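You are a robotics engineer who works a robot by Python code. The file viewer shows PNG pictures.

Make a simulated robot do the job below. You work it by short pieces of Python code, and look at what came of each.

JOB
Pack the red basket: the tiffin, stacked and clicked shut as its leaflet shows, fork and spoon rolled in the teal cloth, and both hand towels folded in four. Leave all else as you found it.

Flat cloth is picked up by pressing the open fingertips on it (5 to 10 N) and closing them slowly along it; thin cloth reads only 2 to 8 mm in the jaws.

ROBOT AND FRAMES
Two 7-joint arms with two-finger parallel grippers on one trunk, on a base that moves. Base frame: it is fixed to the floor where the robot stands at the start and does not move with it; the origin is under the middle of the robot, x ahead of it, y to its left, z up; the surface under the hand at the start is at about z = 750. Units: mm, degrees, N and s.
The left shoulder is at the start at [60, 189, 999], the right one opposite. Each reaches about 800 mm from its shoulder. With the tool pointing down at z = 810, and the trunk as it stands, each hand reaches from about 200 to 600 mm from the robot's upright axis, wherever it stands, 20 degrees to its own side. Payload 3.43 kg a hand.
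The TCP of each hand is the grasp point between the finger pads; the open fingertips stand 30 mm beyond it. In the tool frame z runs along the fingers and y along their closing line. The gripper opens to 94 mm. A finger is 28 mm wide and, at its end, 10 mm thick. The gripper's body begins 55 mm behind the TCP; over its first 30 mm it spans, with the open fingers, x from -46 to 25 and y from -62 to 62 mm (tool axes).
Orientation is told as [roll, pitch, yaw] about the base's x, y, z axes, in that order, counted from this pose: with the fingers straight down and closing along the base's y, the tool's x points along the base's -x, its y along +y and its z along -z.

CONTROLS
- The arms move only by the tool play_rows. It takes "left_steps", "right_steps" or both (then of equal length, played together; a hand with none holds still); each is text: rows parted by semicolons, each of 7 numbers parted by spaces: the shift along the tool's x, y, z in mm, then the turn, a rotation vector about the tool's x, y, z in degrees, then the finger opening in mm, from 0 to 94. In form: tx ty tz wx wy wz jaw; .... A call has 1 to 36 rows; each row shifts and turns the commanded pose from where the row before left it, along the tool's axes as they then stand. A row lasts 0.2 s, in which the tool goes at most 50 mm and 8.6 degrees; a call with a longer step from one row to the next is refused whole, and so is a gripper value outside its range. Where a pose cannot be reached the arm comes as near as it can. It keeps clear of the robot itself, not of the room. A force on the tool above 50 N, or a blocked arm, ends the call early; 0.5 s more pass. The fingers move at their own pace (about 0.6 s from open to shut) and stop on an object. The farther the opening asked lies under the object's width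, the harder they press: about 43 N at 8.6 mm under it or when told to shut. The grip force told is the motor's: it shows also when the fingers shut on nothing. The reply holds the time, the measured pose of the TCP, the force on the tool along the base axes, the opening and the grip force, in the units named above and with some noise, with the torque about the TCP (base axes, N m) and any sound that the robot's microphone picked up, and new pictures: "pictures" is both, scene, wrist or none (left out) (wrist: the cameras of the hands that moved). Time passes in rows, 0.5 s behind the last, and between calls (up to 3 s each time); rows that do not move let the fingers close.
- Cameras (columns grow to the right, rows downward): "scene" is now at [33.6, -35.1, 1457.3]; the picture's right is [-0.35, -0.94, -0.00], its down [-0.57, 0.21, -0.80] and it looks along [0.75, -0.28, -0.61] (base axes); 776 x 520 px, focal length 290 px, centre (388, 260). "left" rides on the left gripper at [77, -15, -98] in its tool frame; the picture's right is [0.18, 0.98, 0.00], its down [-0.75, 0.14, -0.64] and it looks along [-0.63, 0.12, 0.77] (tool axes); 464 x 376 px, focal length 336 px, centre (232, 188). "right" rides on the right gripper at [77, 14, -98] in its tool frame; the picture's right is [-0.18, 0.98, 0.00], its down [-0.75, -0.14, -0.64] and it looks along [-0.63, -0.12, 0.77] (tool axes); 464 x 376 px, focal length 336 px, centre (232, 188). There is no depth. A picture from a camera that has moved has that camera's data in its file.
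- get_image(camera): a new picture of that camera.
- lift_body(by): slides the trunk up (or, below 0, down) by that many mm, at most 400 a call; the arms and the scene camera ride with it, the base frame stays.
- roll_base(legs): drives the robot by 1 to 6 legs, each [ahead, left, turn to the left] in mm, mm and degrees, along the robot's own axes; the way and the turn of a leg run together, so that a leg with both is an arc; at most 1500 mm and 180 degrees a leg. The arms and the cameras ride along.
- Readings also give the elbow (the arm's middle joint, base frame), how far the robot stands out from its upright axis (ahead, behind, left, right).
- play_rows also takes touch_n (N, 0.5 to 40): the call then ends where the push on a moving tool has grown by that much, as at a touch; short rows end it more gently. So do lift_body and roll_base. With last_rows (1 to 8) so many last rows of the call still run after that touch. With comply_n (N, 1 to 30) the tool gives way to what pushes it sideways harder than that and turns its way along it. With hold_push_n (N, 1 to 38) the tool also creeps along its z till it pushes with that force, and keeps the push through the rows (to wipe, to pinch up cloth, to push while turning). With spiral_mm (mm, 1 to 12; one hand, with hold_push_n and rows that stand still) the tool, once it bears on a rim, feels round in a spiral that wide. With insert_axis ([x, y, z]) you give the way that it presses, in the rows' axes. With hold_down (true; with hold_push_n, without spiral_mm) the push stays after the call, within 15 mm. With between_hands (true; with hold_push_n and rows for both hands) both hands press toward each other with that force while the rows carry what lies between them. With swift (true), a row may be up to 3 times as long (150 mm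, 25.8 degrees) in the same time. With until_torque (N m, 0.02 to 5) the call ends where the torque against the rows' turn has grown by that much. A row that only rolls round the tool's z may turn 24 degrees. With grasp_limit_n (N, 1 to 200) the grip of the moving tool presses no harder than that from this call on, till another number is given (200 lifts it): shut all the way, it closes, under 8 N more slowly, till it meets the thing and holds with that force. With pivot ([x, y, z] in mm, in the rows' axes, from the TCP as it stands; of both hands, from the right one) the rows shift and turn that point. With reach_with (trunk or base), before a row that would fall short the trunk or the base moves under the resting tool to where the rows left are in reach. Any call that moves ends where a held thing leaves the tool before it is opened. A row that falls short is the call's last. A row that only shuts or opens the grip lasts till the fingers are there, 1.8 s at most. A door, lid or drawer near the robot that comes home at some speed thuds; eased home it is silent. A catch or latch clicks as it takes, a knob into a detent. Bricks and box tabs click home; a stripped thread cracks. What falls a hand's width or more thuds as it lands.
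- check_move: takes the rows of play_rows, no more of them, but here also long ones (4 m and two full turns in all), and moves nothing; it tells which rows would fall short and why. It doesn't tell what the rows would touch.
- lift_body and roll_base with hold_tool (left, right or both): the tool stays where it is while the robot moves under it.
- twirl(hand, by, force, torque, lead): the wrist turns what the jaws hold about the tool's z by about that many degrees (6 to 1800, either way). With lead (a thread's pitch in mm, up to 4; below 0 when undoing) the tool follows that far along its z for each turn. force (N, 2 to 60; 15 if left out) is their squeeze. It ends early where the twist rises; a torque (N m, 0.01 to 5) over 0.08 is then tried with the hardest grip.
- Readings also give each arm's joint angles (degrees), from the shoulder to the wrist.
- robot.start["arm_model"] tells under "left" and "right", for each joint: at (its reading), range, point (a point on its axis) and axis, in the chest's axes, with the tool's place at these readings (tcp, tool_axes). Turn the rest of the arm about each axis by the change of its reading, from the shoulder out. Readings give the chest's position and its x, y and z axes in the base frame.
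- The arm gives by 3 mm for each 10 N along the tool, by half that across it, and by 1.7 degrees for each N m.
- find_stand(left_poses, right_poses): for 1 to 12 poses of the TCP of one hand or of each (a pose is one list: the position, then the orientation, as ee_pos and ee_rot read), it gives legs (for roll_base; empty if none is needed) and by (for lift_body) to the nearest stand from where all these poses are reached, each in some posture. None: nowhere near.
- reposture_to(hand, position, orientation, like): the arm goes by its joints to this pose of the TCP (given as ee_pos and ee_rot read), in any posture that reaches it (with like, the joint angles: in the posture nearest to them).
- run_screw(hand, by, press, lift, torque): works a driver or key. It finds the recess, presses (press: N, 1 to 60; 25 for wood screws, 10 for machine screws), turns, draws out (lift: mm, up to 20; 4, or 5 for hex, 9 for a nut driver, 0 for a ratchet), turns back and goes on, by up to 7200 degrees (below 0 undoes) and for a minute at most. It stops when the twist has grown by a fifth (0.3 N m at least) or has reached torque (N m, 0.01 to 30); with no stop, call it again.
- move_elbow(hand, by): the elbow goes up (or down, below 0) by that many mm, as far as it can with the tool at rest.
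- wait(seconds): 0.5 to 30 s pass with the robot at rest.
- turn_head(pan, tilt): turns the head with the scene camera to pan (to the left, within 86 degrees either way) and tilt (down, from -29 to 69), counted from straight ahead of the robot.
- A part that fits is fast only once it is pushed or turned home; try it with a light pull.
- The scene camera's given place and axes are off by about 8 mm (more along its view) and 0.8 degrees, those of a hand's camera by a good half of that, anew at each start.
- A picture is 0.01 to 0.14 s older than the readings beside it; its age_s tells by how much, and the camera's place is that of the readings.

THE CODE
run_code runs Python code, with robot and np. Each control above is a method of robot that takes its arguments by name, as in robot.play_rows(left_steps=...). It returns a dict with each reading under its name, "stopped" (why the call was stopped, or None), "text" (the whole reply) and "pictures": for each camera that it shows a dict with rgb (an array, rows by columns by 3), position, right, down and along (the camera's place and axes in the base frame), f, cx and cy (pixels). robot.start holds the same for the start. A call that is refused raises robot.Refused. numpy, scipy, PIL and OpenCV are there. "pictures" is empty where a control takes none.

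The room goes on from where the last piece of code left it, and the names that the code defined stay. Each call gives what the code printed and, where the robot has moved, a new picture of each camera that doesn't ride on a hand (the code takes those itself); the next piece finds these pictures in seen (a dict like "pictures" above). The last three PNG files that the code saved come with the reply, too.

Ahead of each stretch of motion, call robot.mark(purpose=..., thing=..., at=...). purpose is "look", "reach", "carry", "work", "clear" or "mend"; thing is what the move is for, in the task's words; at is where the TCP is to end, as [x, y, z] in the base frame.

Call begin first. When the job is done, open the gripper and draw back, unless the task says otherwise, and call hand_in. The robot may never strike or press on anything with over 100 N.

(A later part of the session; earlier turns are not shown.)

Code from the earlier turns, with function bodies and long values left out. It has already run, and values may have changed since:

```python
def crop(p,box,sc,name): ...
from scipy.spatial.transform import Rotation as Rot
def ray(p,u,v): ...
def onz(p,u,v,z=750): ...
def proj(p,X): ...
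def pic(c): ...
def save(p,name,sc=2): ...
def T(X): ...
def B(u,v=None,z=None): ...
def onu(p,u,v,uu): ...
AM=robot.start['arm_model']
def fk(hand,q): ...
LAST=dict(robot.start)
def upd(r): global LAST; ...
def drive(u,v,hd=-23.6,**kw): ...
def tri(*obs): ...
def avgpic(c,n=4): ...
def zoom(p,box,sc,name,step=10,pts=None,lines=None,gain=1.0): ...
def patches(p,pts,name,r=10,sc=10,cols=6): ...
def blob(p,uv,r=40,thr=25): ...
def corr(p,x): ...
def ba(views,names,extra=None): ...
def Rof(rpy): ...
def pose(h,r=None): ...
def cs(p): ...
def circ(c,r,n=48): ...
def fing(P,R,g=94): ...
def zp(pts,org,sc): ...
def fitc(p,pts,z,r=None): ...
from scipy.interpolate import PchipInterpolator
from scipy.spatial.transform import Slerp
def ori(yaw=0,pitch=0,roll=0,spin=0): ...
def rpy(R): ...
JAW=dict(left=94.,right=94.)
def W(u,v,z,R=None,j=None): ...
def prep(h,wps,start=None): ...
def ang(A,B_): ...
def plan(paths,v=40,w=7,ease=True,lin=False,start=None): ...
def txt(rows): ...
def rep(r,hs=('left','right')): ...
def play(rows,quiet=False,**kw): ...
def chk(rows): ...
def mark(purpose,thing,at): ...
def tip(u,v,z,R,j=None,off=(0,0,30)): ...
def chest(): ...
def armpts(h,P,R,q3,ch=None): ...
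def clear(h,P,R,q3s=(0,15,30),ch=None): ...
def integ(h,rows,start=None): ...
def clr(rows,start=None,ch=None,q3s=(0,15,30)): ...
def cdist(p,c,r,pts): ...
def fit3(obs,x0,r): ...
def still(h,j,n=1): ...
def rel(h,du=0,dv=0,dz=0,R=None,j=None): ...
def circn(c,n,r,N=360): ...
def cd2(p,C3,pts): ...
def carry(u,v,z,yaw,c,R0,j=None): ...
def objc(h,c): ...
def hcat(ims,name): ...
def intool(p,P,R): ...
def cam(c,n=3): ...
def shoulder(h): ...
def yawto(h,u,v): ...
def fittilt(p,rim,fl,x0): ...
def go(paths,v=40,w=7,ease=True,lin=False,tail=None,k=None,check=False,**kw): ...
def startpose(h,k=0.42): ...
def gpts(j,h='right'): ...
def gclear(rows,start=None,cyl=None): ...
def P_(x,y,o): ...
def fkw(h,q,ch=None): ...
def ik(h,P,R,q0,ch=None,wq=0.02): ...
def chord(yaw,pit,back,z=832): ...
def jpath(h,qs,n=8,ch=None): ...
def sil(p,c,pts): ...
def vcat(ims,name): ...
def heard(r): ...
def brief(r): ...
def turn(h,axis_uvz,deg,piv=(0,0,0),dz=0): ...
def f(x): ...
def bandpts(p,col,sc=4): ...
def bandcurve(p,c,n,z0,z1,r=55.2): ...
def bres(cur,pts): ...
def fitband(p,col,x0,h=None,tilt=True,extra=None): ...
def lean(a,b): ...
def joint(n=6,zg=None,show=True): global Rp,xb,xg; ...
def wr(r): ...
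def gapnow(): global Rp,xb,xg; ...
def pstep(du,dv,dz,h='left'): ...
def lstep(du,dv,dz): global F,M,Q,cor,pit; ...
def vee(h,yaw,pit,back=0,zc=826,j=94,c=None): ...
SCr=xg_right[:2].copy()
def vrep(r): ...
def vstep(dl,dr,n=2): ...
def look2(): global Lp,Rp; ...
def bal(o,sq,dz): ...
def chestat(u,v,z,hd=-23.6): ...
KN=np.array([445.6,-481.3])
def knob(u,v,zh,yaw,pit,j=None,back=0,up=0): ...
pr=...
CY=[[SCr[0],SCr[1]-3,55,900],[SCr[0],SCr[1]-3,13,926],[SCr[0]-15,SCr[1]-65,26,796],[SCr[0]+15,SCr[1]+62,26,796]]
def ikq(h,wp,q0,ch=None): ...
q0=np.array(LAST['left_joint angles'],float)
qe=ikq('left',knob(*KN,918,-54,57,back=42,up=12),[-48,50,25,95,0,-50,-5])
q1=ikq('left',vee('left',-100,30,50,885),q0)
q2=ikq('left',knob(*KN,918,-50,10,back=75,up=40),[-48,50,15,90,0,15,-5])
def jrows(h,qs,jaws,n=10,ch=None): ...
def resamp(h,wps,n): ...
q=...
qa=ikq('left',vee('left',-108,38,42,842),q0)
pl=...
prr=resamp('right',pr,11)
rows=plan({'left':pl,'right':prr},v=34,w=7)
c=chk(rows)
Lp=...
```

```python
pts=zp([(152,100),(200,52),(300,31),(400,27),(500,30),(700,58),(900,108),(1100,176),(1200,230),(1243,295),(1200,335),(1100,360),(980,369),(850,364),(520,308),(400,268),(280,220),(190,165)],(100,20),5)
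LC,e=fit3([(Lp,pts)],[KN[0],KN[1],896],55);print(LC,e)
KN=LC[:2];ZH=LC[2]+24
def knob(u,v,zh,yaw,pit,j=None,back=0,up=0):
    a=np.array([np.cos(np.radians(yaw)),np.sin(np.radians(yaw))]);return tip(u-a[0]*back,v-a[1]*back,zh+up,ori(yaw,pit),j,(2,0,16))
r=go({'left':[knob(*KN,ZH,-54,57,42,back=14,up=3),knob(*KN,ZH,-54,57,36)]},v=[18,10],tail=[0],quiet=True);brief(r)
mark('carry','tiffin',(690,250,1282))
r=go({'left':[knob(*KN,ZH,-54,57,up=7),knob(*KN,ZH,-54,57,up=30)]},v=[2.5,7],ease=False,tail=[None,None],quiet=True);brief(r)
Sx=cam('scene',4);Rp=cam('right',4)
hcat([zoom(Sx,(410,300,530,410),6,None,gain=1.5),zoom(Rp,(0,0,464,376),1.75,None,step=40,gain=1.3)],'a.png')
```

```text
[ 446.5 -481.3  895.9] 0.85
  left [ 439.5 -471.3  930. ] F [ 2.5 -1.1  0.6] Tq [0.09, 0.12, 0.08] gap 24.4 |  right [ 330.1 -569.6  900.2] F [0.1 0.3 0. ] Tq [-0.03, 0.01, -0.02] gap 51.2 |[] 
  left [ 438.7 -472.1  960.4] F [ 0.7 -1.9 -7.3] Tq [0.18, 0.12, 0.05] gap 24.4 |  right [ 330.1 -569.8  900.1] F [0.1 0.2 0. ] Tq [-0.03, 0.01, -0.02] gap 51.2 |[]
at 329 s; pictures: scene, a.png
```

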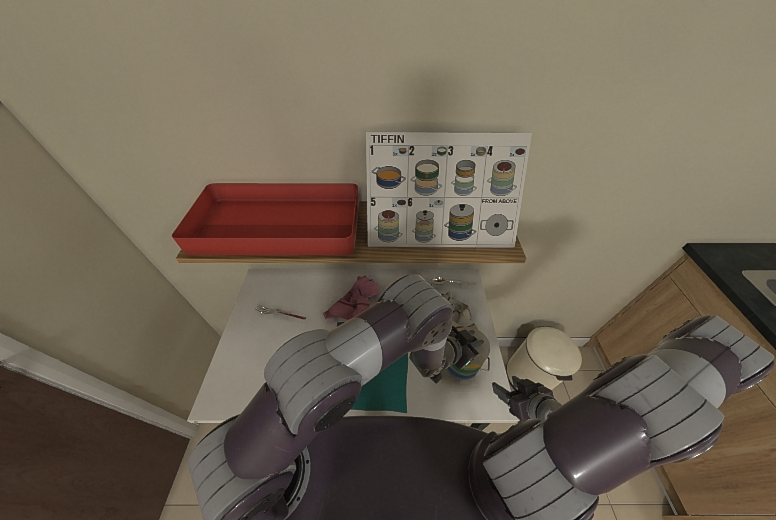

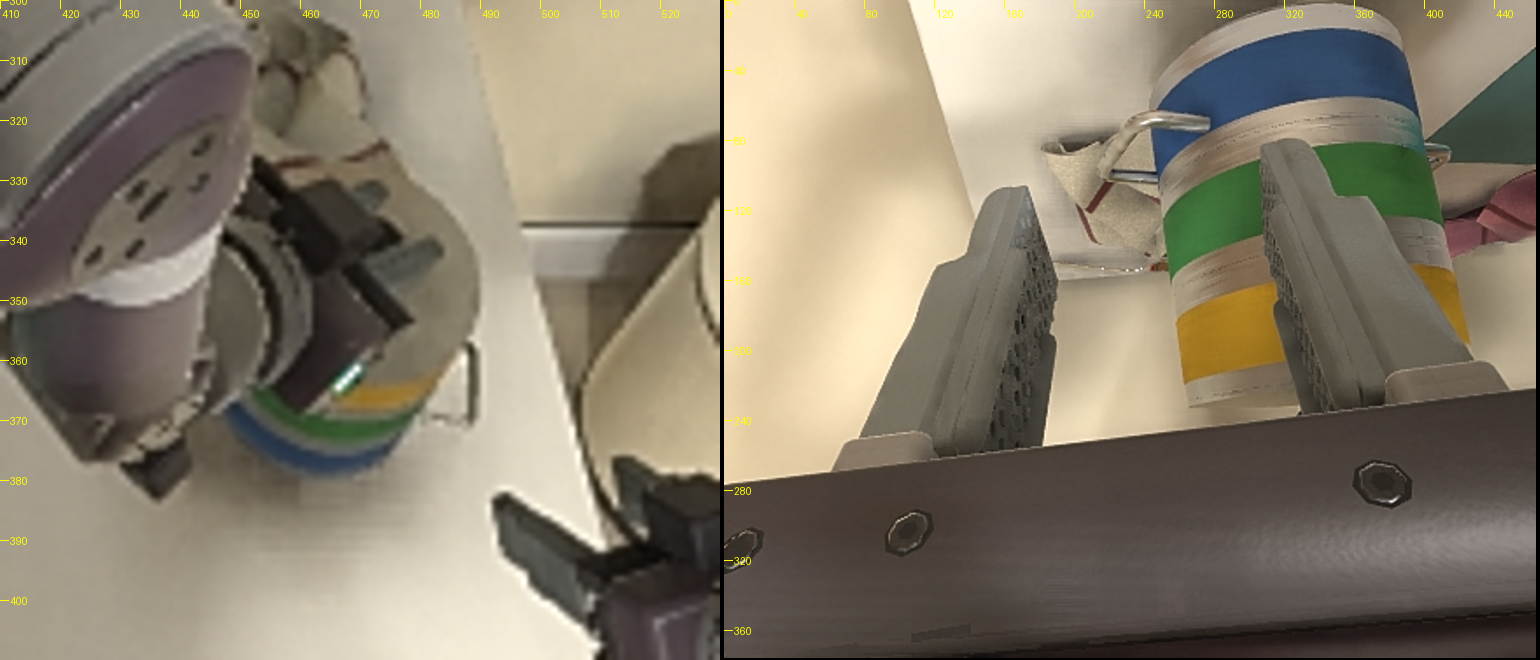

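```python
def kw(u,v,z,dy=0): return knob(u,v,z,yawto('left',u,v)+dy,57)
pl=[kw(462,-420,1040,-2),kw(482,-270,1200,-2),kw(490,-90,1320,-2),kw(510,60,1368,-1),kw(600,190,1370,-1),kw(706,258,1362,-1)]
rows=plan({'left':pl},v=38,w=6)
c=chk(rows);clr(rows)
q=LAST['left_joint angles']
for P,R in integ('left',rows['left']):
    q,e=ik('left',P,R,q);print(np.round(q).astype(int).tolist(),round(e,1),T(P+R@np.array([2,0,16])))
```

```text
27 rows: left hand would fall short: row 23, 25, 26, 27 (row 23: joint 5 at its end (1 is at the shoulder); short by 22.0 mm and 2.0 degrees; another posture of the arm reaches the last pose; with reach_with the robot looks for a place from which the rows are in reach)
left clear min 130 at row 4 of 27, end 168; wrist dist max 544
[-50, 48, 30, 95, -3, -50, 0] 0.0 [ 449.  -472.   965.9]
[-48, 41, 30, 101, -3, -49, 0] 0.0 [ 454.9 -451.4  997.1]
[-46, 35, 30, 107, -3, -48, 1] 0.0 [ 460.1 -429.6 1027.5]
[-44, 29, 30, 112, -3, -47, 1] 0.0 [ 464.5 -406.5 1056.9]
[-41, 22, 29, 117, -3, -45, 1] 0.0 [ 468.7 -382.3 1086.1]
[-39, 16, 27, 121, -2, -42, 1] 0.0 [ 472.6 -357.2 1114.7]
[-36, 11, 25, 126, -3, -39, 1] 0.0 [ 476.1 -331.1 1142.6]
[-33, 5, 23, 129, -4, -34, 2] 0.0 [ 479.1 -304.2 1169.3]
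[-29, 0, 20, 132, -6, -30, 3] 0.0 [ 481.5 -276.4 1194.6]
[-26, -5, 18, 134, -5, -25, 3] 0.0 [ 483.5 -247.3 1218.6]
[-22, -9, 15, 136, -4, -19, 3] 0.0 [ 484.9 -216.9 1242.5]
[-18, -13, 12, 137, -5, -14, 4] 0.0 [ 486.  -185.3 1265.4]
[-13, -15, 9, 138, -11, -8, 10] 0.0 [ 487.2 -152.8 1286.7]
[-8, -12, -2, 142, -29, -5, 28] 0.1 [ 488.5 -119.5 1305.8]
[-2, -10, -11, 144, -82, -3, 80] 0.4 [ 490.3  -85.5 1322. ]
[4, -10, -12, 142, -135, -5, 133] 0.3 [ 493.2  -49.4 1337.5]
[9, -9, -13, 139, -153, -8, 151] 0.1 [ 497.4  -11.8 1352.2]
[14, -7, -14, 135, -161, -9, 160] 0.0 [ 503.1   25.5 1363.3]
[18, -5, -13, 131, -164, -10, 163] 1.6 [ 510.2   60.9 1368. ]
[22, -1, -13, 127, -160, -10, 159] 0.0 [ 523.4   94.5 1368.8]
[25, 5, -13, 121, -159, -11, 157] 0.0 [ 544.3  127.6 1369.5]
[27, 11, -13, 114, -164, -11, 162] 0.0 [ 569.7  158.8 1369.8]
[28, 17, -12, 106, -164, -12, 163] 3.7 [ 596.3  186.4 1370. ]
[29, 23, -12, 98, -164, -15, 163] 4.6 [ 623.6  210.  1369.3]
[30, 30, -12, 88, -164, -18, 163] 6.3 [ 654.5  231.2 1367. ]
[30, 37, -12, 76, -164, -21, 163] 9.6 [ 688.3  249.8 1363.8]
[30, 42, -12, 70, -164, -23, 164] 11.9 [ 706.  258. 1362.]
at 329 s; pictures: scene
```

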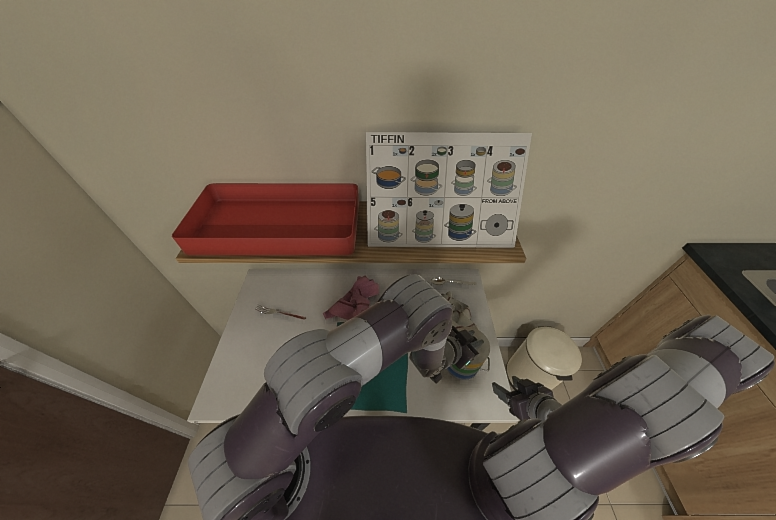

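```python
def cpath(dy): return [kw(462,-420,1040,dy),kw(478,-345,1122,dy),kw(488,-270,1200,dy),kw(492,-180,1268,dy),kw(494,-90,1320,dy),kw(498,-15,1352,dy),kw(512,60,1368,dy),kw(550,130,1370,dy),kw(600,190,1370,dy),kw(706,258,1362,dy)]
for dy in(-0.6,-0.3,0,0.3,0.6,1.0):
    rows=plan({'left':cpath(dy)},v=38,w=6);print(dy,end=' ');c=chk(rows)
    q=LAST['left_joint angles'];o=[]
    for P,R in integ('left',rows['left']):
        q,e=ik('left',P,R,q);o.append((int(q[4]),int(q[5])))
    print(o[8:])
print(np.round(AM['left']['axis'],2).tolist(),np.round(AM['left']['point']).tolist())
```

```text
-0.6 27 rows: left hand would fall short: row 16, 17, 24, 26, 27 (row 16: the arm can't take that pose from this posture; short by 37.0 mm and 5.0 degrees; another posture of the arm reaches the last pose; with reach_with the robot looks for a place from which the rows are in reach)
[(-1, -29), (-1, -24), (-1, -19), (-3, -13), (-4, -8), (-10, -3), (-38, 0), (11, 4), (9, 7), (9, 8), (6, 9), (9, 9), (5, 10), (7, 11), (4, 12), (5, 15), (4, 18), (2, 22), (1, 25)]
-0.3 27 rows: every row is in reach
[(0, -29), (0, -24), (0, -19), (-1, -13), (-1, -8), (-3, -3), (11, 0), (7, 4), (4, 7), (6, 9), (3, 9), (7, 10), (3, 10), (5, 11), (2, 12), (3, 15), (3, 18), (1, 22), (1, 25)]
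0 27 rows: every row is in reach
[(0, -29), (0, -24), (1, -19), (0, -13), (1, -8), (3, -3), (4, 0), (1, 4), (1, 7), (3, 9), (0, 10), (4, 10), (1, 10), (3, 11), (1, 12), (2, 15), (2, 18), (1, 22), (0, 25)]
0.3 27 rows: every row is in reach
[(1, -29), (2, -24), (2, -19), (2, -13), (4, -8), (10, -3), (14, 0), (-4, 3), (-2, 6), (0, 8), (-1, 9), (2, 9), (-1, 9), (1, 10), (0, 12), (0, 15), (1, 18), (0, 22), (0, 25)]
0.6 27 rows: left hand would fall short: row 16, 18, 22, 24, 25, 27 (row 16: the arm can't take that pose from this posture; short by 37.0 mm and 5.0 degrees; another posture of the arm reaches the last pose; with reach_with the robot looks for a place from which the rows are in reach)
[(1, -29), (3, -24), (4, -19), (4, -13), (8, -8), (15, -4), (36, 0), (-9, 3), (-6, 6), (-2, 8), (-4, 9), (0, 9), (-3, 9), (-1, 10), (-2, 12), (0, 15), (0, 18), (0, 22), (-1, 25)]
1.0 27 rows: left hand would fall short: row 16, 20, 23, 24, 25, 26 (row 16: the arm can't take that pose from this posture; short by 35.0 mm and 5.0 degrees; another posture of the arm reaches the last pose; with reach_with the robot looks for a place from which the rows are in reach)
[(3, -29), (4, -24), (6, -19), (6, -13), (12, -8), (22, -4), (61, -1), (-15, 4), (-11, 7), (-6, 9), (-7, 10), (-3, 9), (-6, 10), (-3, 11), (-4, 13), (-2, 15), (-1, 18), (-1, 23), (-2, 26)]
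[[-0.0, 0.0, 1.0], [-0.25, 0.97, -0.0], [-0.25, 0.97, -0.0], [-0.25, 0.97, -0.0], [-0.7, -0.18, 0.69], [-0.25, 0.97, -0.0], [-0.01, 0.0, 1.0]] [[59.0, 190.0, -100.0], [59.0, 190.0, 0.0], [108.0, 202.0, 151.0], [192.0, 224.0, 288.0], [276.0, 245.0, 253.0], [404.0, 277.0, 126.0], [405.0, 277.0, 56.0]]
at 329 s; pictures: scene
```

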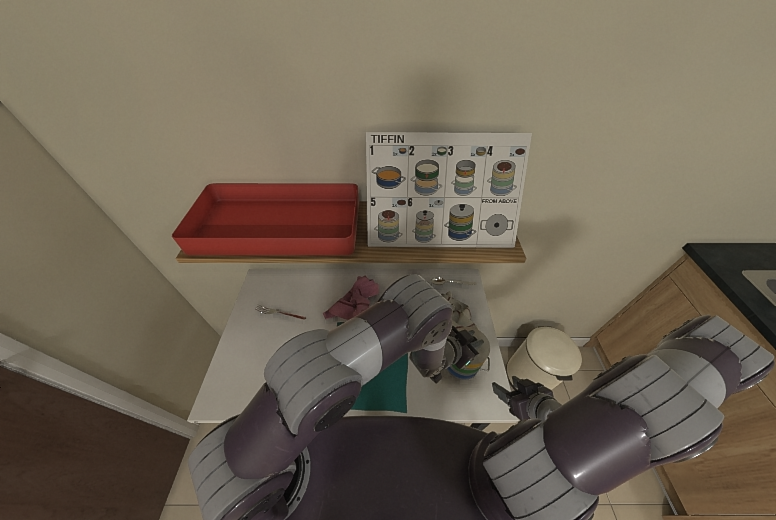

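```python
def pol(yaw,D,z,dy=0):
    s=shoulder('left');return kw(s[0]+D*np.cos(np.radians(yaw)),s[1]+D*np.sin(np.radians(yaw)),z,dy)
r=go({'left':[pol(-47,505,1050),pol(-42,470,1170)]},v=36,w=6,check=True)
q=r['left_joint angles'];oop=np.degrees(np.arcsin(np.sin(np.radians(q[4]))*np.sin(np.radians(q[5]))));print('out of plane',oop)
def cpath(dy): return [pol(-42,470,1240,dy),pol(-41,468,1310,dy),pol(-36,460,1365,dy),pol(-18,440,1374,dy),pol(5,450,1374,dy),pol(22,540,1372,dy),kw(706,258,1362,dy)]
for dy in(-0.9,-0.6,-0.3,0,0.3,0.6,0.9):
    rows=plan({'left':cpath(dy)},v=38,w=6);print(dy,end=' ');c=chk(rows)
```

```text
left clear min 137 at row 3 of 8, end 166; wrist dist max 383
left uvz [ 452.3 -365.8 1180.5] rot [  0.7 -57.1 -42.7] F [ 0.7 -2.4 -7.7] Tq [0.22, 0.07, 0.17] gap 24.4 grip 42.9 q [-42.2, 8.1, 23.3, 122.5, 0.4, -31.2, -0.6] elb [ 211.3 -148.9 1520. ]
  >> left joints allow a turn about the tool's z of: [170.0, -170.0]
  >> stops so far: 2, the hardest at 79 N
out of plane -0.20720957223466405
-0.9 23 rows: left hand would fall short: row 5, 8, 19, 21, 22, 23 (row 5: the arm can't take that pose from this posture; short by 19.0 mm and 1.0 degrees; another posture of the arm reaches the last pose; with reach_with the robot looks for a place from which the rows are in reach)
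-0.6 23 rows: left hand would fall short: row 5, 7, 19, 21, 22, 23 (row 5: the arm can't take that pose from this posture; short by 19.0 mm and 1.0 degrees; another posture of the arm reaches the last pose; with reach_with the robot looks for a place from which the rows are in reach)
-0.3 23 rows: every row is in reach
0 23 rows: every row is in reach
0.3 23 rows: every row is in reach
0.6 23 rows: left hand would fall short: row 5, 6, 16, 20, 21, 23 (row 5: the arm can't take that pose from this posture; short by 19.0 mm and 1.0 degrees; another posture of the arm reaches the last pose; with reach_with the robot looks for a place from which the rows are in reach)
0.9 23 rows: left hand would fall short: row 5, 9, 15, 17, 20, 21, 23 (row 5: the arm can't take that pose from this posture; short by 19.0 mm and 1.0 degrees; another posture of the arm reaches the last pose; with reach_with the robot looks for a place from which the rows are in reach)
at 332 s; pictures: scene
```

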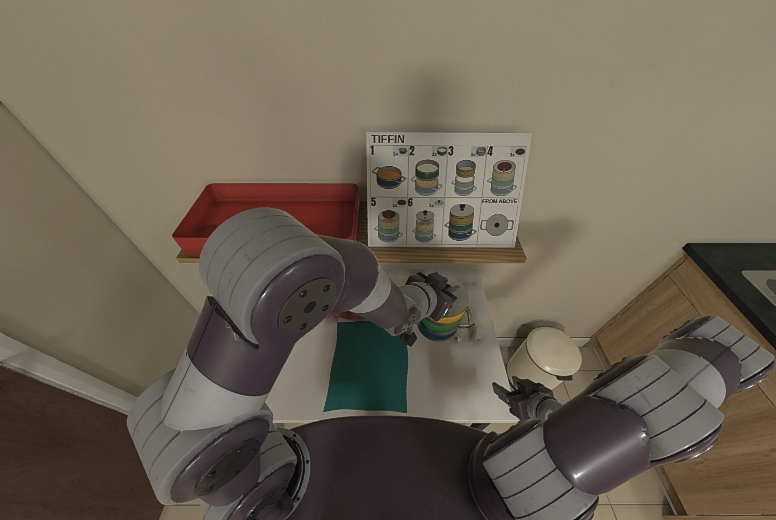

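```python
pl=cpath(0)
r=go({'left':pl[:5]},v=38,w=6,check=True)
if abs(r['left_joint angles'][4])<40 and not r['stopped']:
    r=go({'left':pl[5:]},v=38,w=6,check=True,tail=[None])
Sx=cam('scene',5);Lp=cam('left',3)
c_=objc('left',np.array([2,0,16.]));print(c_)
BR=np.array([B(607,-138,1171),B(607,340,1171),B(852,340,1171),B(852,-138,1171),B(607,-138,1171)])
hcat([zoom(Sx,(130,110,330,290),5,None,gain=1.4,lines=[proj(Sx,circ((c_[0],c_[1],c_[2]-165),55)),proj(Sx,circ((c_[0],c_[1],1106),55))]),zoom(Lp,(0,0,464,376),1.8,None,step=40,gain=1.3)],'a.png')
```

```text
left clear min 177 at row 0 of 15, end 209; wrist dist max 366
left uvz [ 549.4  -20.6 1383.3] rot [ -0.5 -56.6   5.4] F [ 0.5 -2.8 -6.9] Tq [0.18, 0.14, 0.34] gap 24.4 grip 42.8 q [5.1, -8.7, 5.9, 114.7, 1.5, 11.4, -1.4] elb [ 114.9  -57.9 1566.2]
  >> left joints allow a turn about the tool's z of: [170.0, -180.0]
  >> stops so far: 2, the hardest at 79 N
left clear min 167 at row 9 of 10, end 167; wrist dist max 542
left uvz [ 695.3  252.2 1373. ] rot [ -0.4 -57.1  28.2] F [ 0.3 -2.8 -6.7] Tq [0.09, 0.18, 0.32] gap 24.4 grip 42.7 q [28.2, 36.4, -1.8, 62.9, 1.1, 25.2, -1.0] elb [ 299.1   42.3 1488.1]
  >> left joints allow a turn about the tool's z of: [170.0, -170.0]
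  >> stops so far: 2, the hardest at 79 N
[ 706.2  258.  1362.6]
at 339 s; pictures: scene, a.png
```

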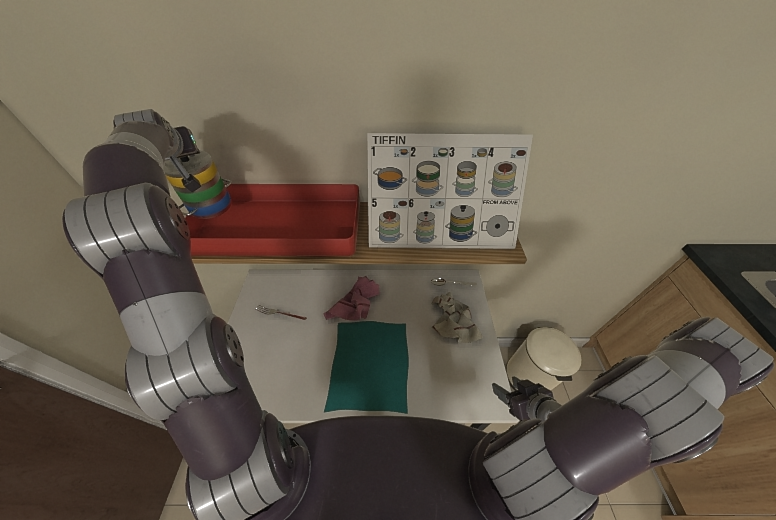

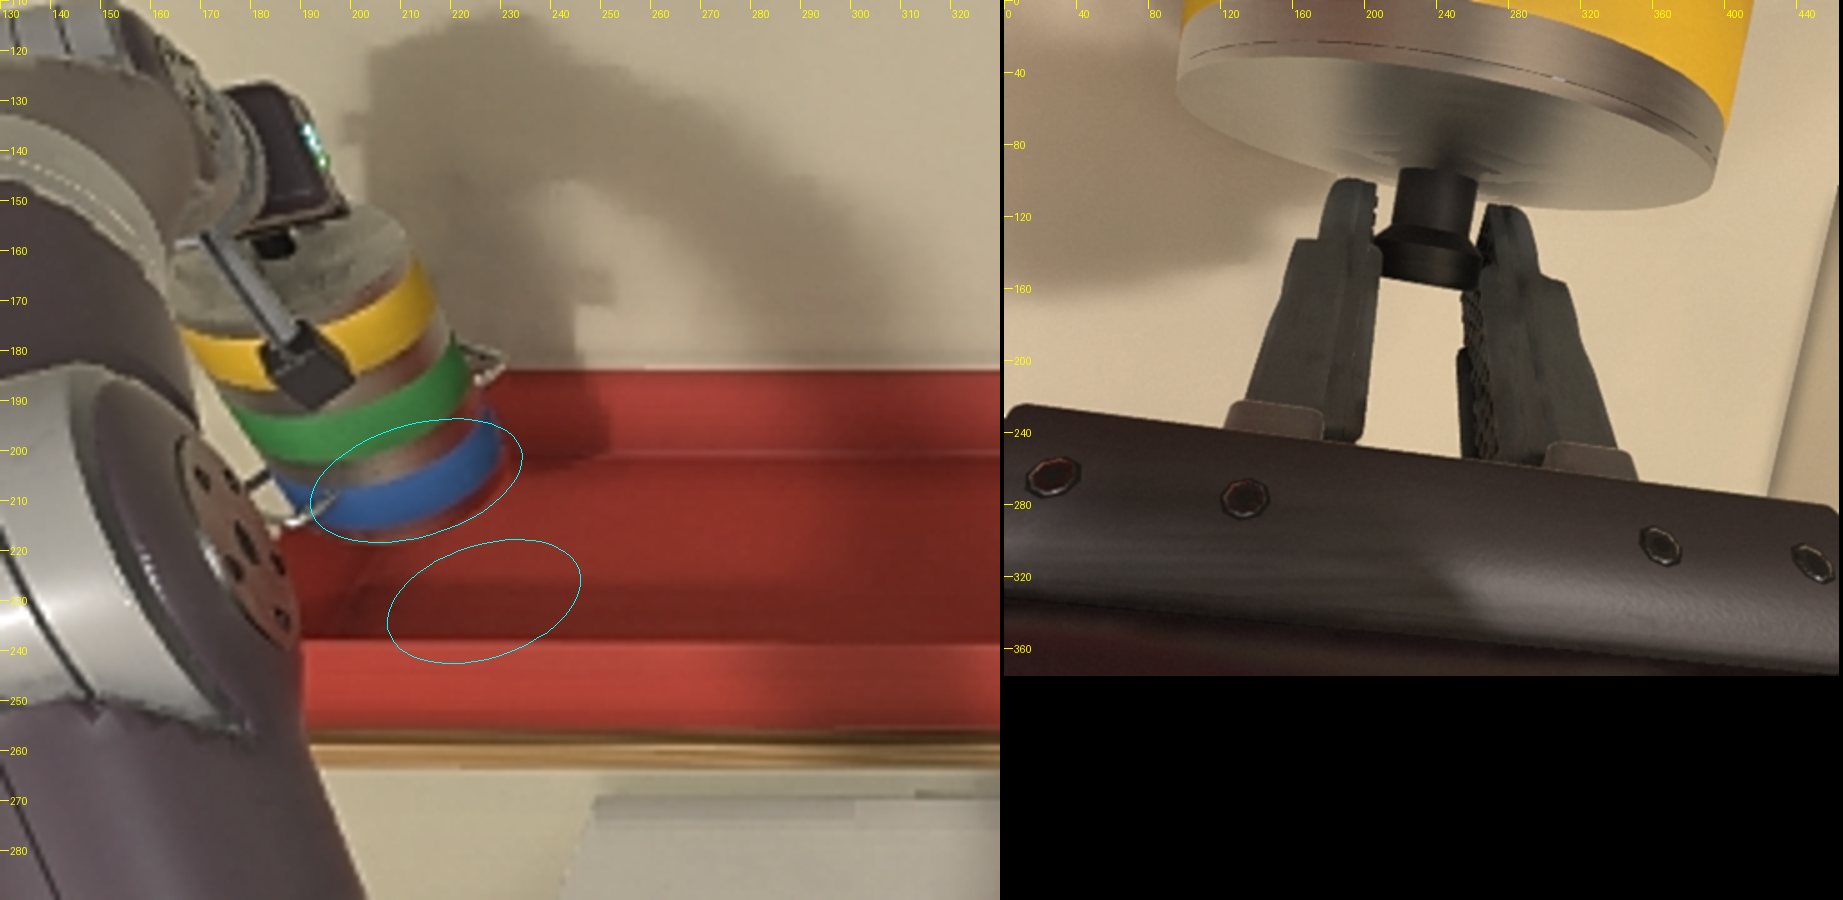

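```python
mark('carry','tiffin',(705,248,1283))
Rk=pose('left')[1];yk=yawto('left',716,254)
r=go({'left':[knob(716,254,1335,yk,57),knob(716,254,1296,yk,57)]},v=[18,16],check=True,touch_n=None) if False else go({'left':[knob(716,254,1335,yk,57),knob(716,254,1296,yk,57)]},v=[16,14],check=True,quiet=True);brief(r)
r=go({'left':[knob(716,254,1255,yk,57)]},v=3,ease=False,touch_n=5,quiet=True);brief(r);print(objc('left',np.array([2,0,16.])))
Sx=cam('scene',5);Lp=cam('left',3)
hcat([zoom(Sx,(130,110,330,290),5,None,gain=1.4),zoom(Lp,(0,0,464,376),1.8,None,step=40,gain=1.3)],'a.png')
```

```text
left clear min 120 at row 5 of 6, end 120; wrist dist max 540
  left [ 705.4  248.1 1306.3] F [-0.1 -3.  -6.3] Tq [0.09, 0.18, 0.32] gap 24.4 |  right [ 330.5 -568.3  900.6] F [-0.2  0.4  0.1] Tq [-0.04, -0.01, -0.03] gap 51.2 |[] 
  left [ 704.4  248.3 1286.8] F [-0.1 -1.8 -3.4] Tq [0.15, 0.14, 0.34] gap 24.4 |  right [ 330.6 -568.4  900.5] F [-0.2  0.1  0.5] Tq [-0.04, 0.04, -0.02] gap 51.2 |[] stopped in row 9 (left hand): the force on the tool changed by as much as was asked; the commanded pose now lies on the row's line, as far along as the tool got
[ 715.3  254.  1276.4]
at 343 s; pictures: scene, a.png
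```

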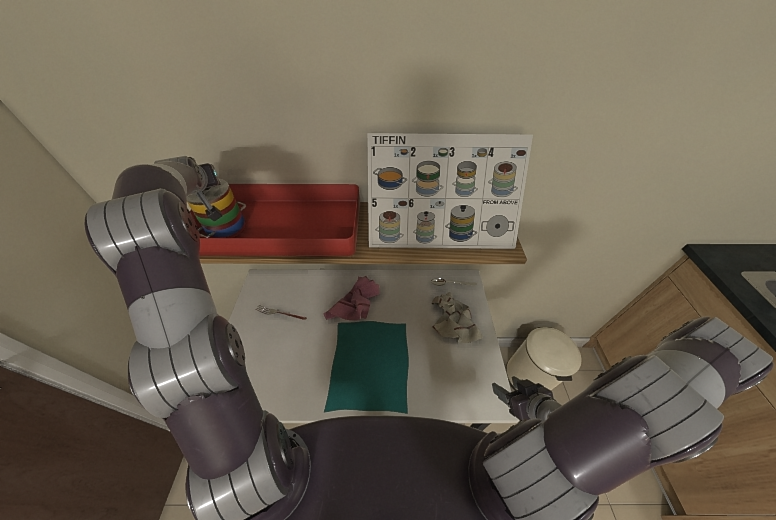

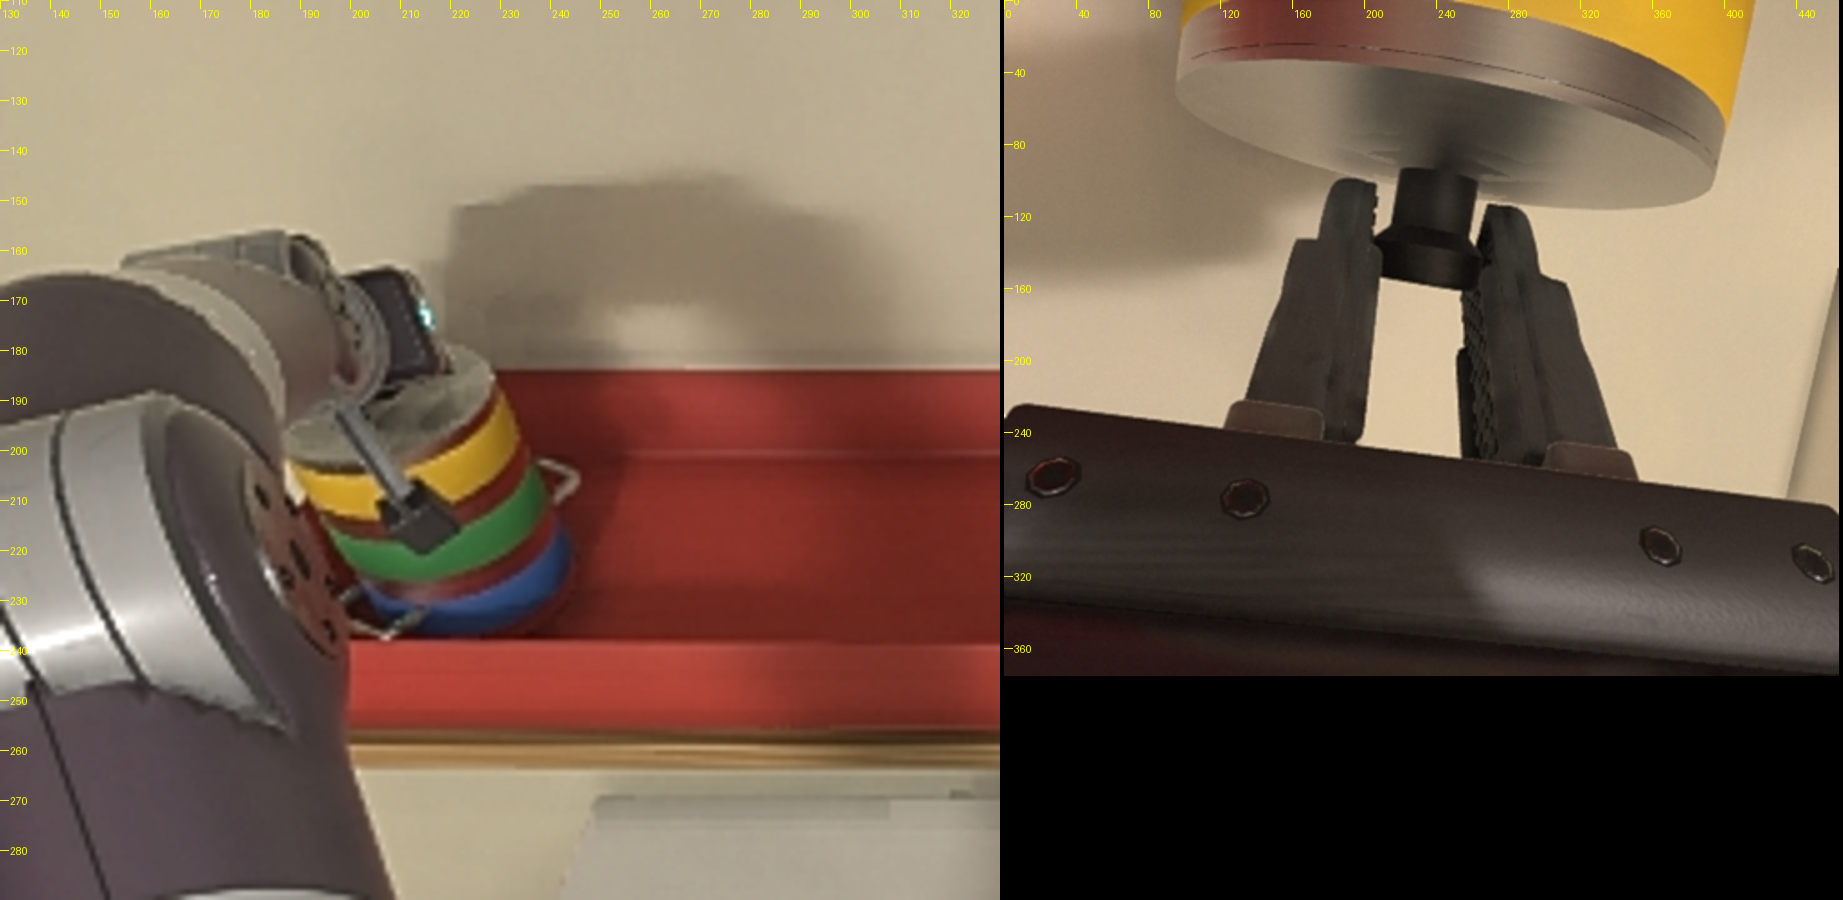

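```python
Sx=cam('scene',12);S0=Sx
zoom(Sx,(240,262,400,335),10,'a.png',step=10,gain=1.6)
zoom(Sx,(400,262,510,355),11,'b.png',step=10,gain=1.6)
zoom(Sx,(300,305,430,425),9,'c.png',step=10,gain=1.6)
```

```text
at 343 s; pictures: a.png, b.png, c.png
```

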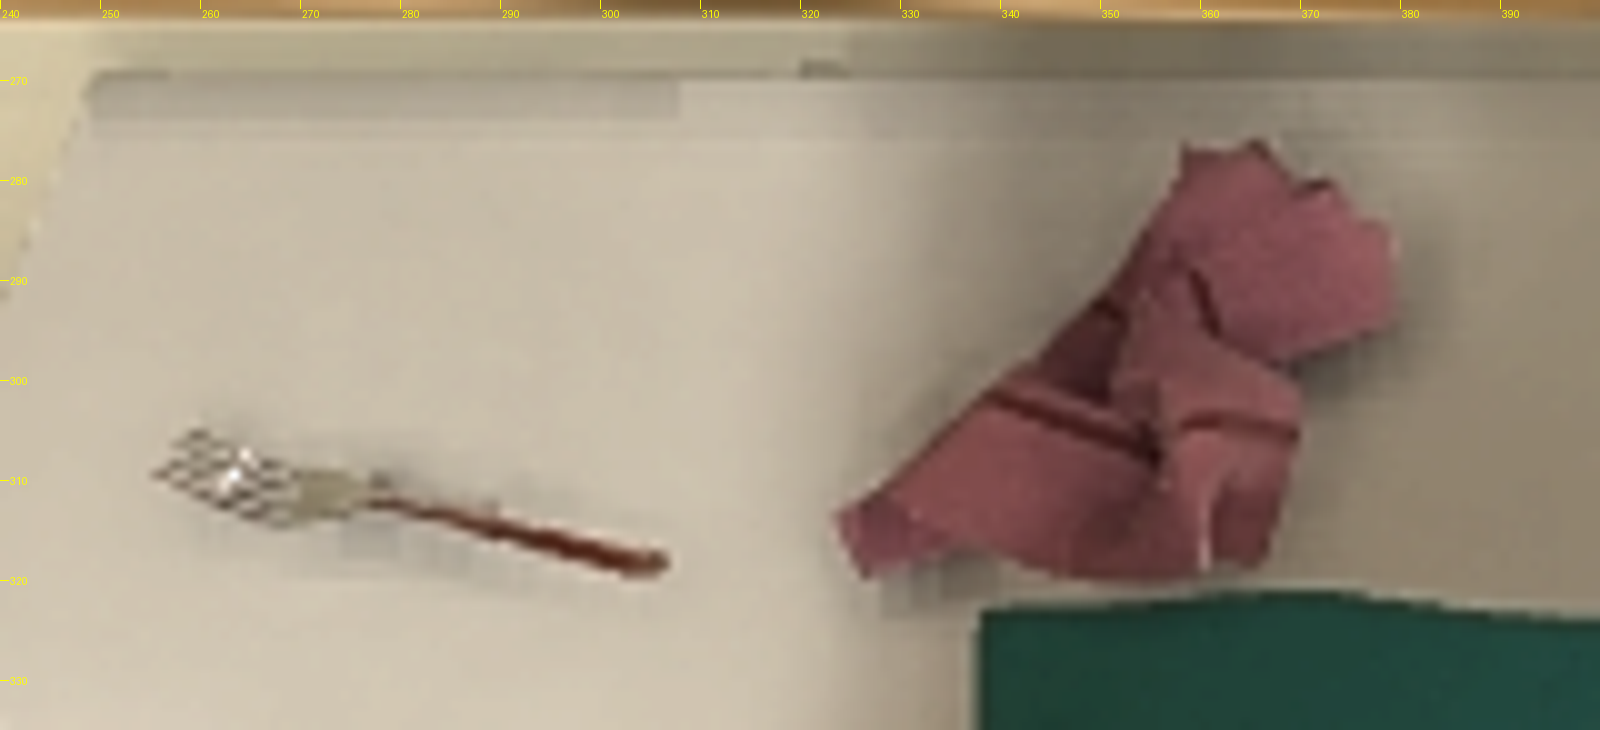

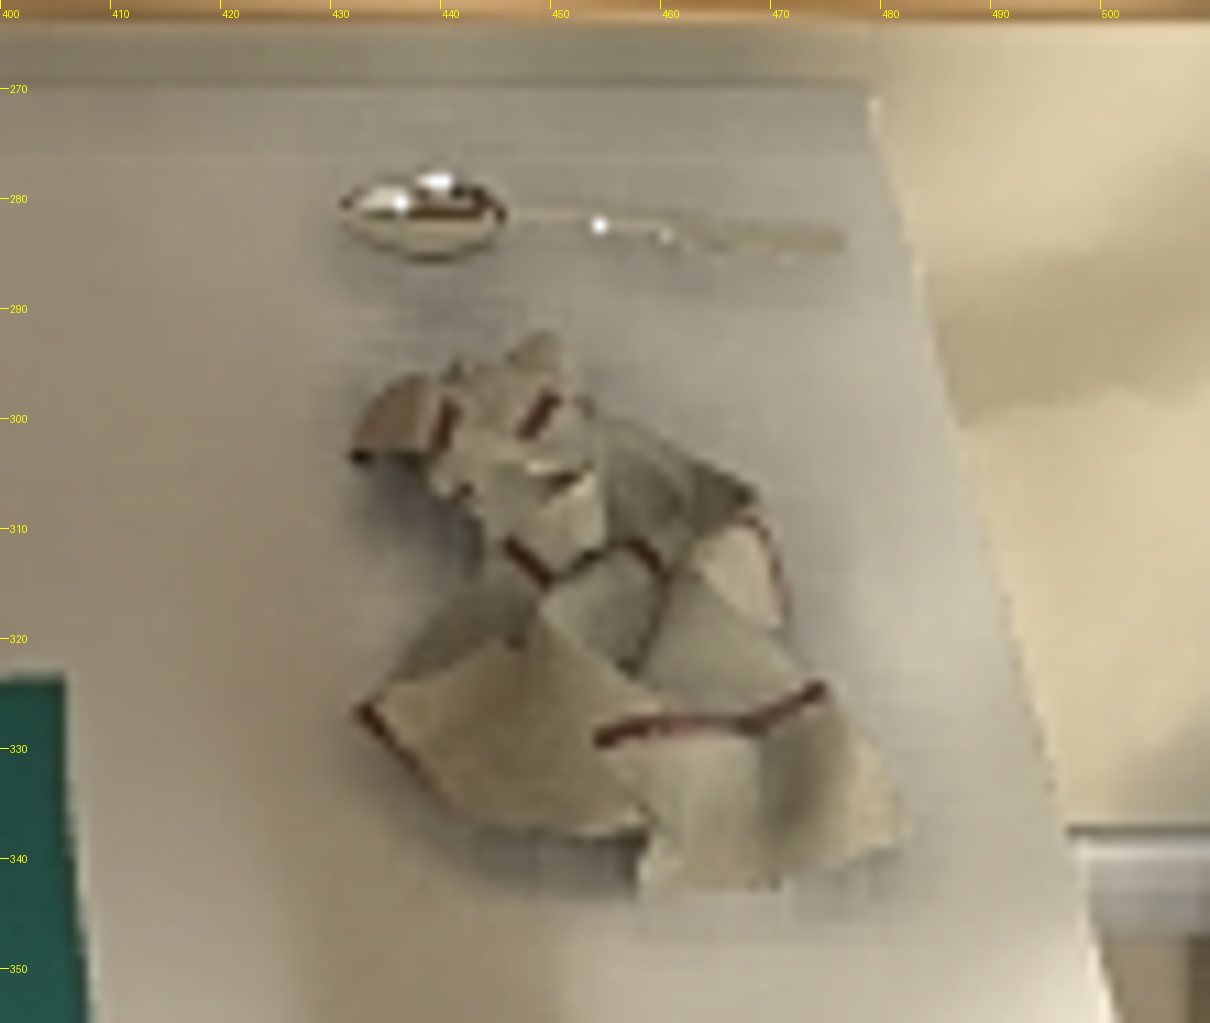

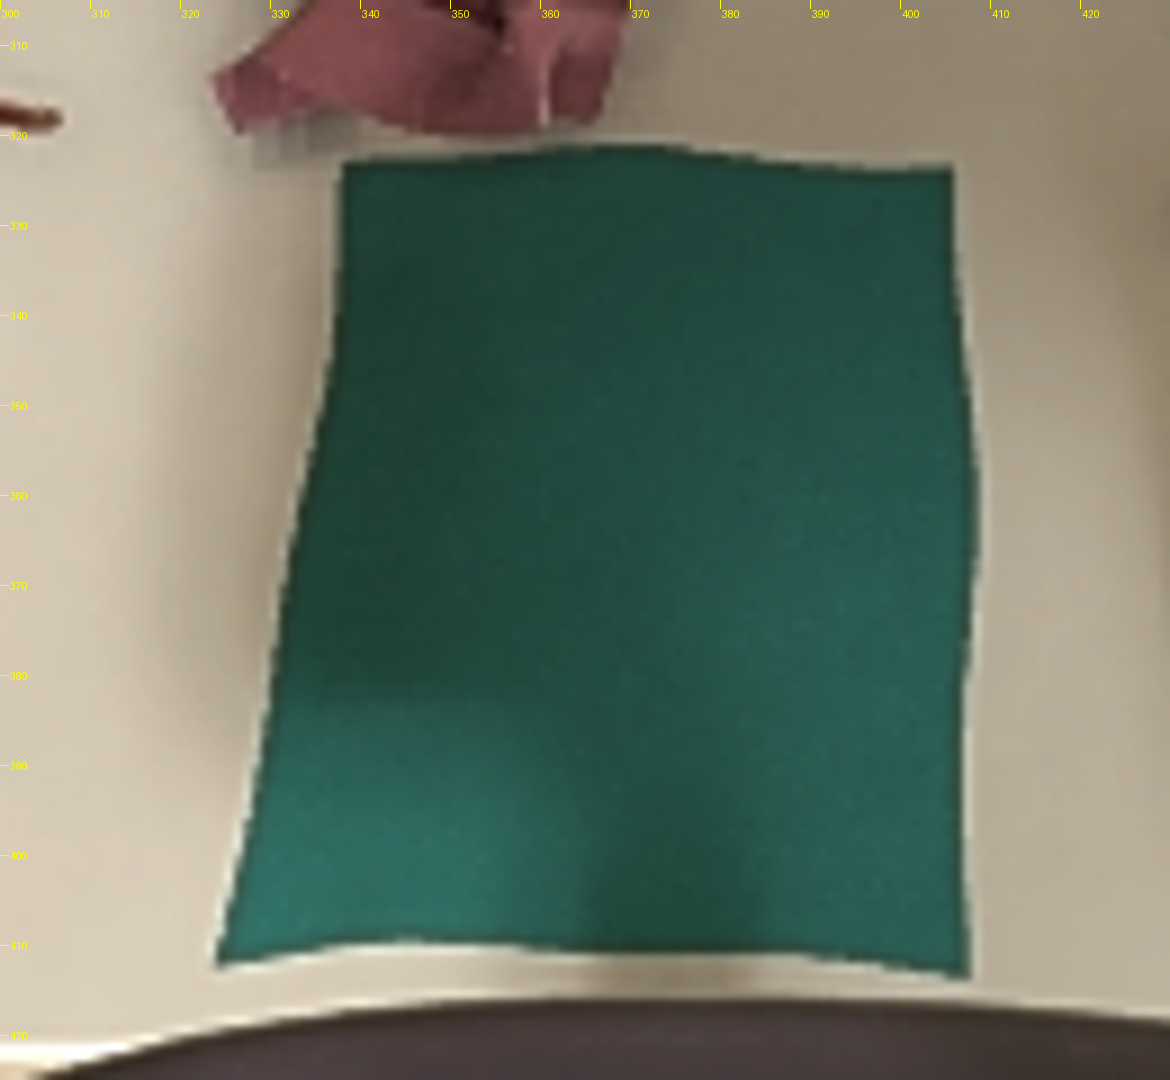

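```python
for n_,q,z_ in(('fork tip',(257.5,307.3),760),('fork neck',(277,311.7),764),('fork end',(306.5,318.5),756),('spoon tip',(431,280.7),760),('spoon neck',(446,281.3),762),('spoon end',(477,284),756),('c FL',(338,323),753),('c FR',(406,323.6),753),('c NL',(323.8,412.5),753),('c NR',(407.8,413.6),753),('c Nmid',(365,410.5),753),('c Fmid',(370,321),753),('table edge',(305,421),751)):
    print(n_,T(onz(S0,*q,z_)))
def endpose(h,u,v,z,tilt,spin):
    s=1 if h=='right' else -1
    return tip(u,v,z,ori(90*s,90-tilt,0,0)@Rot.from_euler('z',180+s*spin,degrees=True).as_matrix(),None,(0,0,30))
for bu,bv,bz in((50,-175,1242),(50,-175,1100),(-30,-175,1100),(50,-247,1120)):
    ch=chestat(bu,bv,bz);print('base',bu,bv,bz)
    for h,v_ in(('right',-240),('left',-110)):
        s=1 if h=='right' else -1
        for u_,z_,tl in((345,765,25),(400,870,0),(450,790,15),(545,765,25)):
            P,R,_=endpose(h,u_,v_,z_,tl,180);q,e=ik(h,P,R,[20,80,20,100,-90*s,-80,0],ch)
            P,R,_=endpose(h,u_,v_,z_,tl,190);q2,e2=ik(h,P,R,q,ch)
            print('  ',h,u_,z_,np.round(q).astype(int).tolist(),round(e,1),'dq7',round(q2[6]-q[6]))
```

```text
fork tip [648.8 262.7 760. ]
fork neck [629.3 181.7 764. ]
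fork end [608.2  68.1 756. ]
spoon tip [ 794.1 -405.8  760. ]
spoon neck [ 791.2 -466.5  762. ]
spoon end [ 785.5 -593.1  756. ]
c FL [594.4 -50.5 753. ]
c FR [ 598.7 -300.6  753. ]
c NL [294.4 -49.4 753. ]
c NR [ 297.8 -301.1  753. ]
c Nmid [ 303.  -172.4  753. ]
c Fmid [ 605.9 -167.6  753. ]
table edge [270.7   2.5 751. ]
base 50 -175 1242
   right 345 765 [21, 95, 18, 83, -103, -60, -17] 0.0 dq7 10
   right 400 870 [21, 96, 12, 76, -111, -88, -4] 0.0 dq7 10
   right 450 790 [17, 104, 6, 64, -108, -77, 6] 0.0 dq7 10
   right 545 765 [12, 117, -6, 39, -113, -74, 31] 0.1 dq7 10
   left 345 765 [20, 107, -12, 104, 81, 55, 158] 15.6 dq7 10
   left 400 870 [18, 89, -12, 117, 78, 55, 165] 96.0 dq7 7
   left 450 790 [13, 100, -12, 97, 83, 55, 172] 59.2 dq7 0
   left 545 765 [9, 104, -12, 82, 91, 55, 172] 57.9 dq7 0
base 50 -175 1100
   right 345 765 [21, 67, 23, 110, -101, -60, -20] 0.0 dq7 10
   right 400 870 [21, 68, 16, 103, -111, -87, -7] 0.0 dq7 10
   right 450 790 [17, 74, 12, 93, -107, -75, 1] 0.0 dq7 10
   right 545 765 [12, 81, 3, 76, -110, -70, 21] 0.0 dq7 10
   left 345 765 [20, 82, -12, 131, 82, 55, 155] 14.4 dq7 10
   left 400 870 [17, 63, -12, 137, 79, 55, 171] 100.9 dq7 1
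   left 450 790 [13, 75, -12, 121, 83, 55, 172] 60.1 dq7 0
   left 545 765 [9, 80, -12, 106, 91, 55, 172] 56.2 dq7 0
base -30 -175 1100
   right 345 765 [16, 70, 15, 99, -104, -64, -4] 0.0 dq7 10
   right 400 870 [17, 73, 9, 90, -107, -92, 8] 0.0 dq7 10
   right 450 790 [14, 82, 4, 76, -108, -80, 17] 0.0 dq7 10
   right 545 765 [10, 97, -6, 47, -114, -78, 42] 0.0 dq7 10
   left 345 765 [13, 79, -12, 120, 81, 55, 172] 26.3 dq7 0
   left 400 870 [-5, 63, 49, 2, 164, -115, 38] 344.0 dq7 10
   left 450 790 [10, 76, -12, 112, 90, 55, 172] 75.6 dq7 0
   left 545 765 [8, 83, -12, 95, 97, 55, 172] 82.2 dq7 0
base 50 -247 1120
   right 345 765 [4, 70, 25, 108, -84, -65, -24] 0.0 dq7 10
   right 400 870 [8, 71, 18, 102, -98, -89, -11] 0.0 dq7 10
   right 450 790 [5, 77, 13, 92, -95, -75, -2] 0.0 dq7 10
   right 545 765 [2, 84, 4, 75, -100, -67, 20] 0.0 dq7 10
   left 345 765 [34, 86, -12, 122, 64, 55, 164] 6.1 dq7 8
   left 400 870 [19, 101, -26, 80, 164, -115, -7] 305.6 dq7 10
   left 450 790 [25, 79, -12, 116, 73, 55, 172] 62.0 dq7 0
   left 545 765 [19, 83, -12, 102, 82, 55, 172] 62.7 dq7 0
at 343 s; pictures: none, as the robot has not moved
```

```python
def cut(u,v,z,yaw,p,sp,j=None):
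    # fingers across a handle that runs along yaw+90; tool leans back by p
    return tip(u,v,z,ori(yaw,p,0,0)@Rot.from_euler('z',sp,degrees=True).as_matrix(),j,(0,0,30))
for bu in(50,90):
  for bz in(950,1000,1050,1100):
    ch=chestat(bu,-247,bz);s='bu %d z %d'%(bu,bz)
    for h,(u_,v_,yw),ps_ in(('right',(790,-490,-2.6),(20,28,35)),('left',(624,155,-11.8),(5,15,25))):
        for p_ in ps_:
            P,R,_=cut(u_,v_,754,yw,p_,90);q,e=ik(h,P,R,[0,80,0,40,0,30,90 if h=='right' else -90],ch)
            s+=' | %s%d e%.0f q6 %d c%d'%(h[0],p_,e,q[5],clear(h,P,R,(0,15,30),ch)[0])
    print(s)
```

```text
bu 50 z 950 | r20 e8 q6 54 c49 | r28 e0 q6 38 c32 | r35 e0 q6 23 c36 | l5 e1 q6 54 c29 | l15 e0 q6 41 c51 | l25 e0 q6 32 c82
bu 50 z 1000 | r20 e6 q6 54 c39 | r28 e0 q6 34 c22 | r35 e0 q6 18 c26 | l5 e0 q6 50 c23 | l15 e0 q6 36 c46 | l25 e0 q6 29 c77
bu 50 z 1050 | r20 e8 q6 53 c29 | r28 e0 q6 32 c16 | r35 e0 q6 16 c19 | l5 e0 q6 46 c18 | l15 e0 q6 32 c42 | l25 e0 q6 27 c73
bu 50 z 1100 | r20 e14 q6 47 c18 | r28 e0 q6 32 c19 | r35 e0 q6 15 c17 | l5 e0 q6 43 c15 | l15 e0 q6 29 c38 | l25 e0 q6 26 c69
bu 90 z 950 | r20 e0 q6 44 c2 | r28 e0 q6 27 c5 | r35 e0 q6 14 c15 | l5 e0 q6 48 c20 | l15 e0 q6 36 c45 | l25 e0 q6 29 c76
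bu 90 z 1000 | r20 e0 q6 40 c-10 | r28 e0 q6 23 c-6 | r35 e0 q6 9 c3 | l5 e0 q6 43 c13 | l15 e0 q6 31 c39 | l25 e0 q6 27 c70
bu 90 z 1050 | r20 e0 q6 36 c-19 | r28 e0 q6 19 c-15 | r35 e0 q6 7 c-5 | l5 e0 q6 38 c6 | l15 e0 q6 27 c33 | l25 e0 q6 26 c64
bu 90 z 1100 | r20 e0 q6 35 c-23 | r28 e0 q6 17 c-21 | r35 e0 q6 6 c-11 | l5 e0 q6 35 c1 | l15 e0 q6 24 c29 | l25 e0 q6 26 c59
at 343 s; pictures: none, as the robot has not moved
```

```python
for sp in(90,-90):
    ch=chestat(50,-247,975)
    for h,(u_,v_,yw),p_ in(('right',(790,-490,-2.6),25),('left',(624,155,-11.8),15)):
        P,R,_=cut(u_,v_,754,yw,p_,sp);q,e=ik(h,P,R,[0,80,0,40,0,30,0],ch);print(h,sp,np.round(q),round(e,1),'cam side v',T(R@np.array([77,0,0]))[1].round())
for h in('right','left'):
    P,R,_=endpose(h,390,-240 if h=='right' else -110,765,25,180);q,e=ik(h,P,R,[20,80,20,100,-100,-80,0],chestat(-80,-175,1050))
    P,R,_=endpose(h,390,-240 if h=='right' else -110,765,25,190);q2,e=ik(h,P,R,q,chestat(-80,-175,1050));print(h,np.round(q),np.round(q2),e)
```

```text
right 90 [ 5. 77. -4. 38.  1. 45. 87.] 0.0 cam side v 77.0
left 90 [  26.   49.   13.   68.   14.   40. -138.] 0.0 cam side v 75.0
right -90 [  5.  76.  -4.  38.   1.  45. -93.] 0.0 cam side v -77.0
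left -90 [26. 52.  6. 73. 15. 39. 41.] 0.0 cam side v -75.0
right [  12.   69.    6.   89. -109.  -69.   17.] [  12.   69.    6.   89. -109.  -69.   27.] 0.0021395404805198835
left [  12.   69.    6.   89. -109.  -69.   17.] [  12.   69.    6.   89. -109.  -69.   27.] 0.0021441229696808673
at 343 s; pictures: none, as the robot has not moved
```

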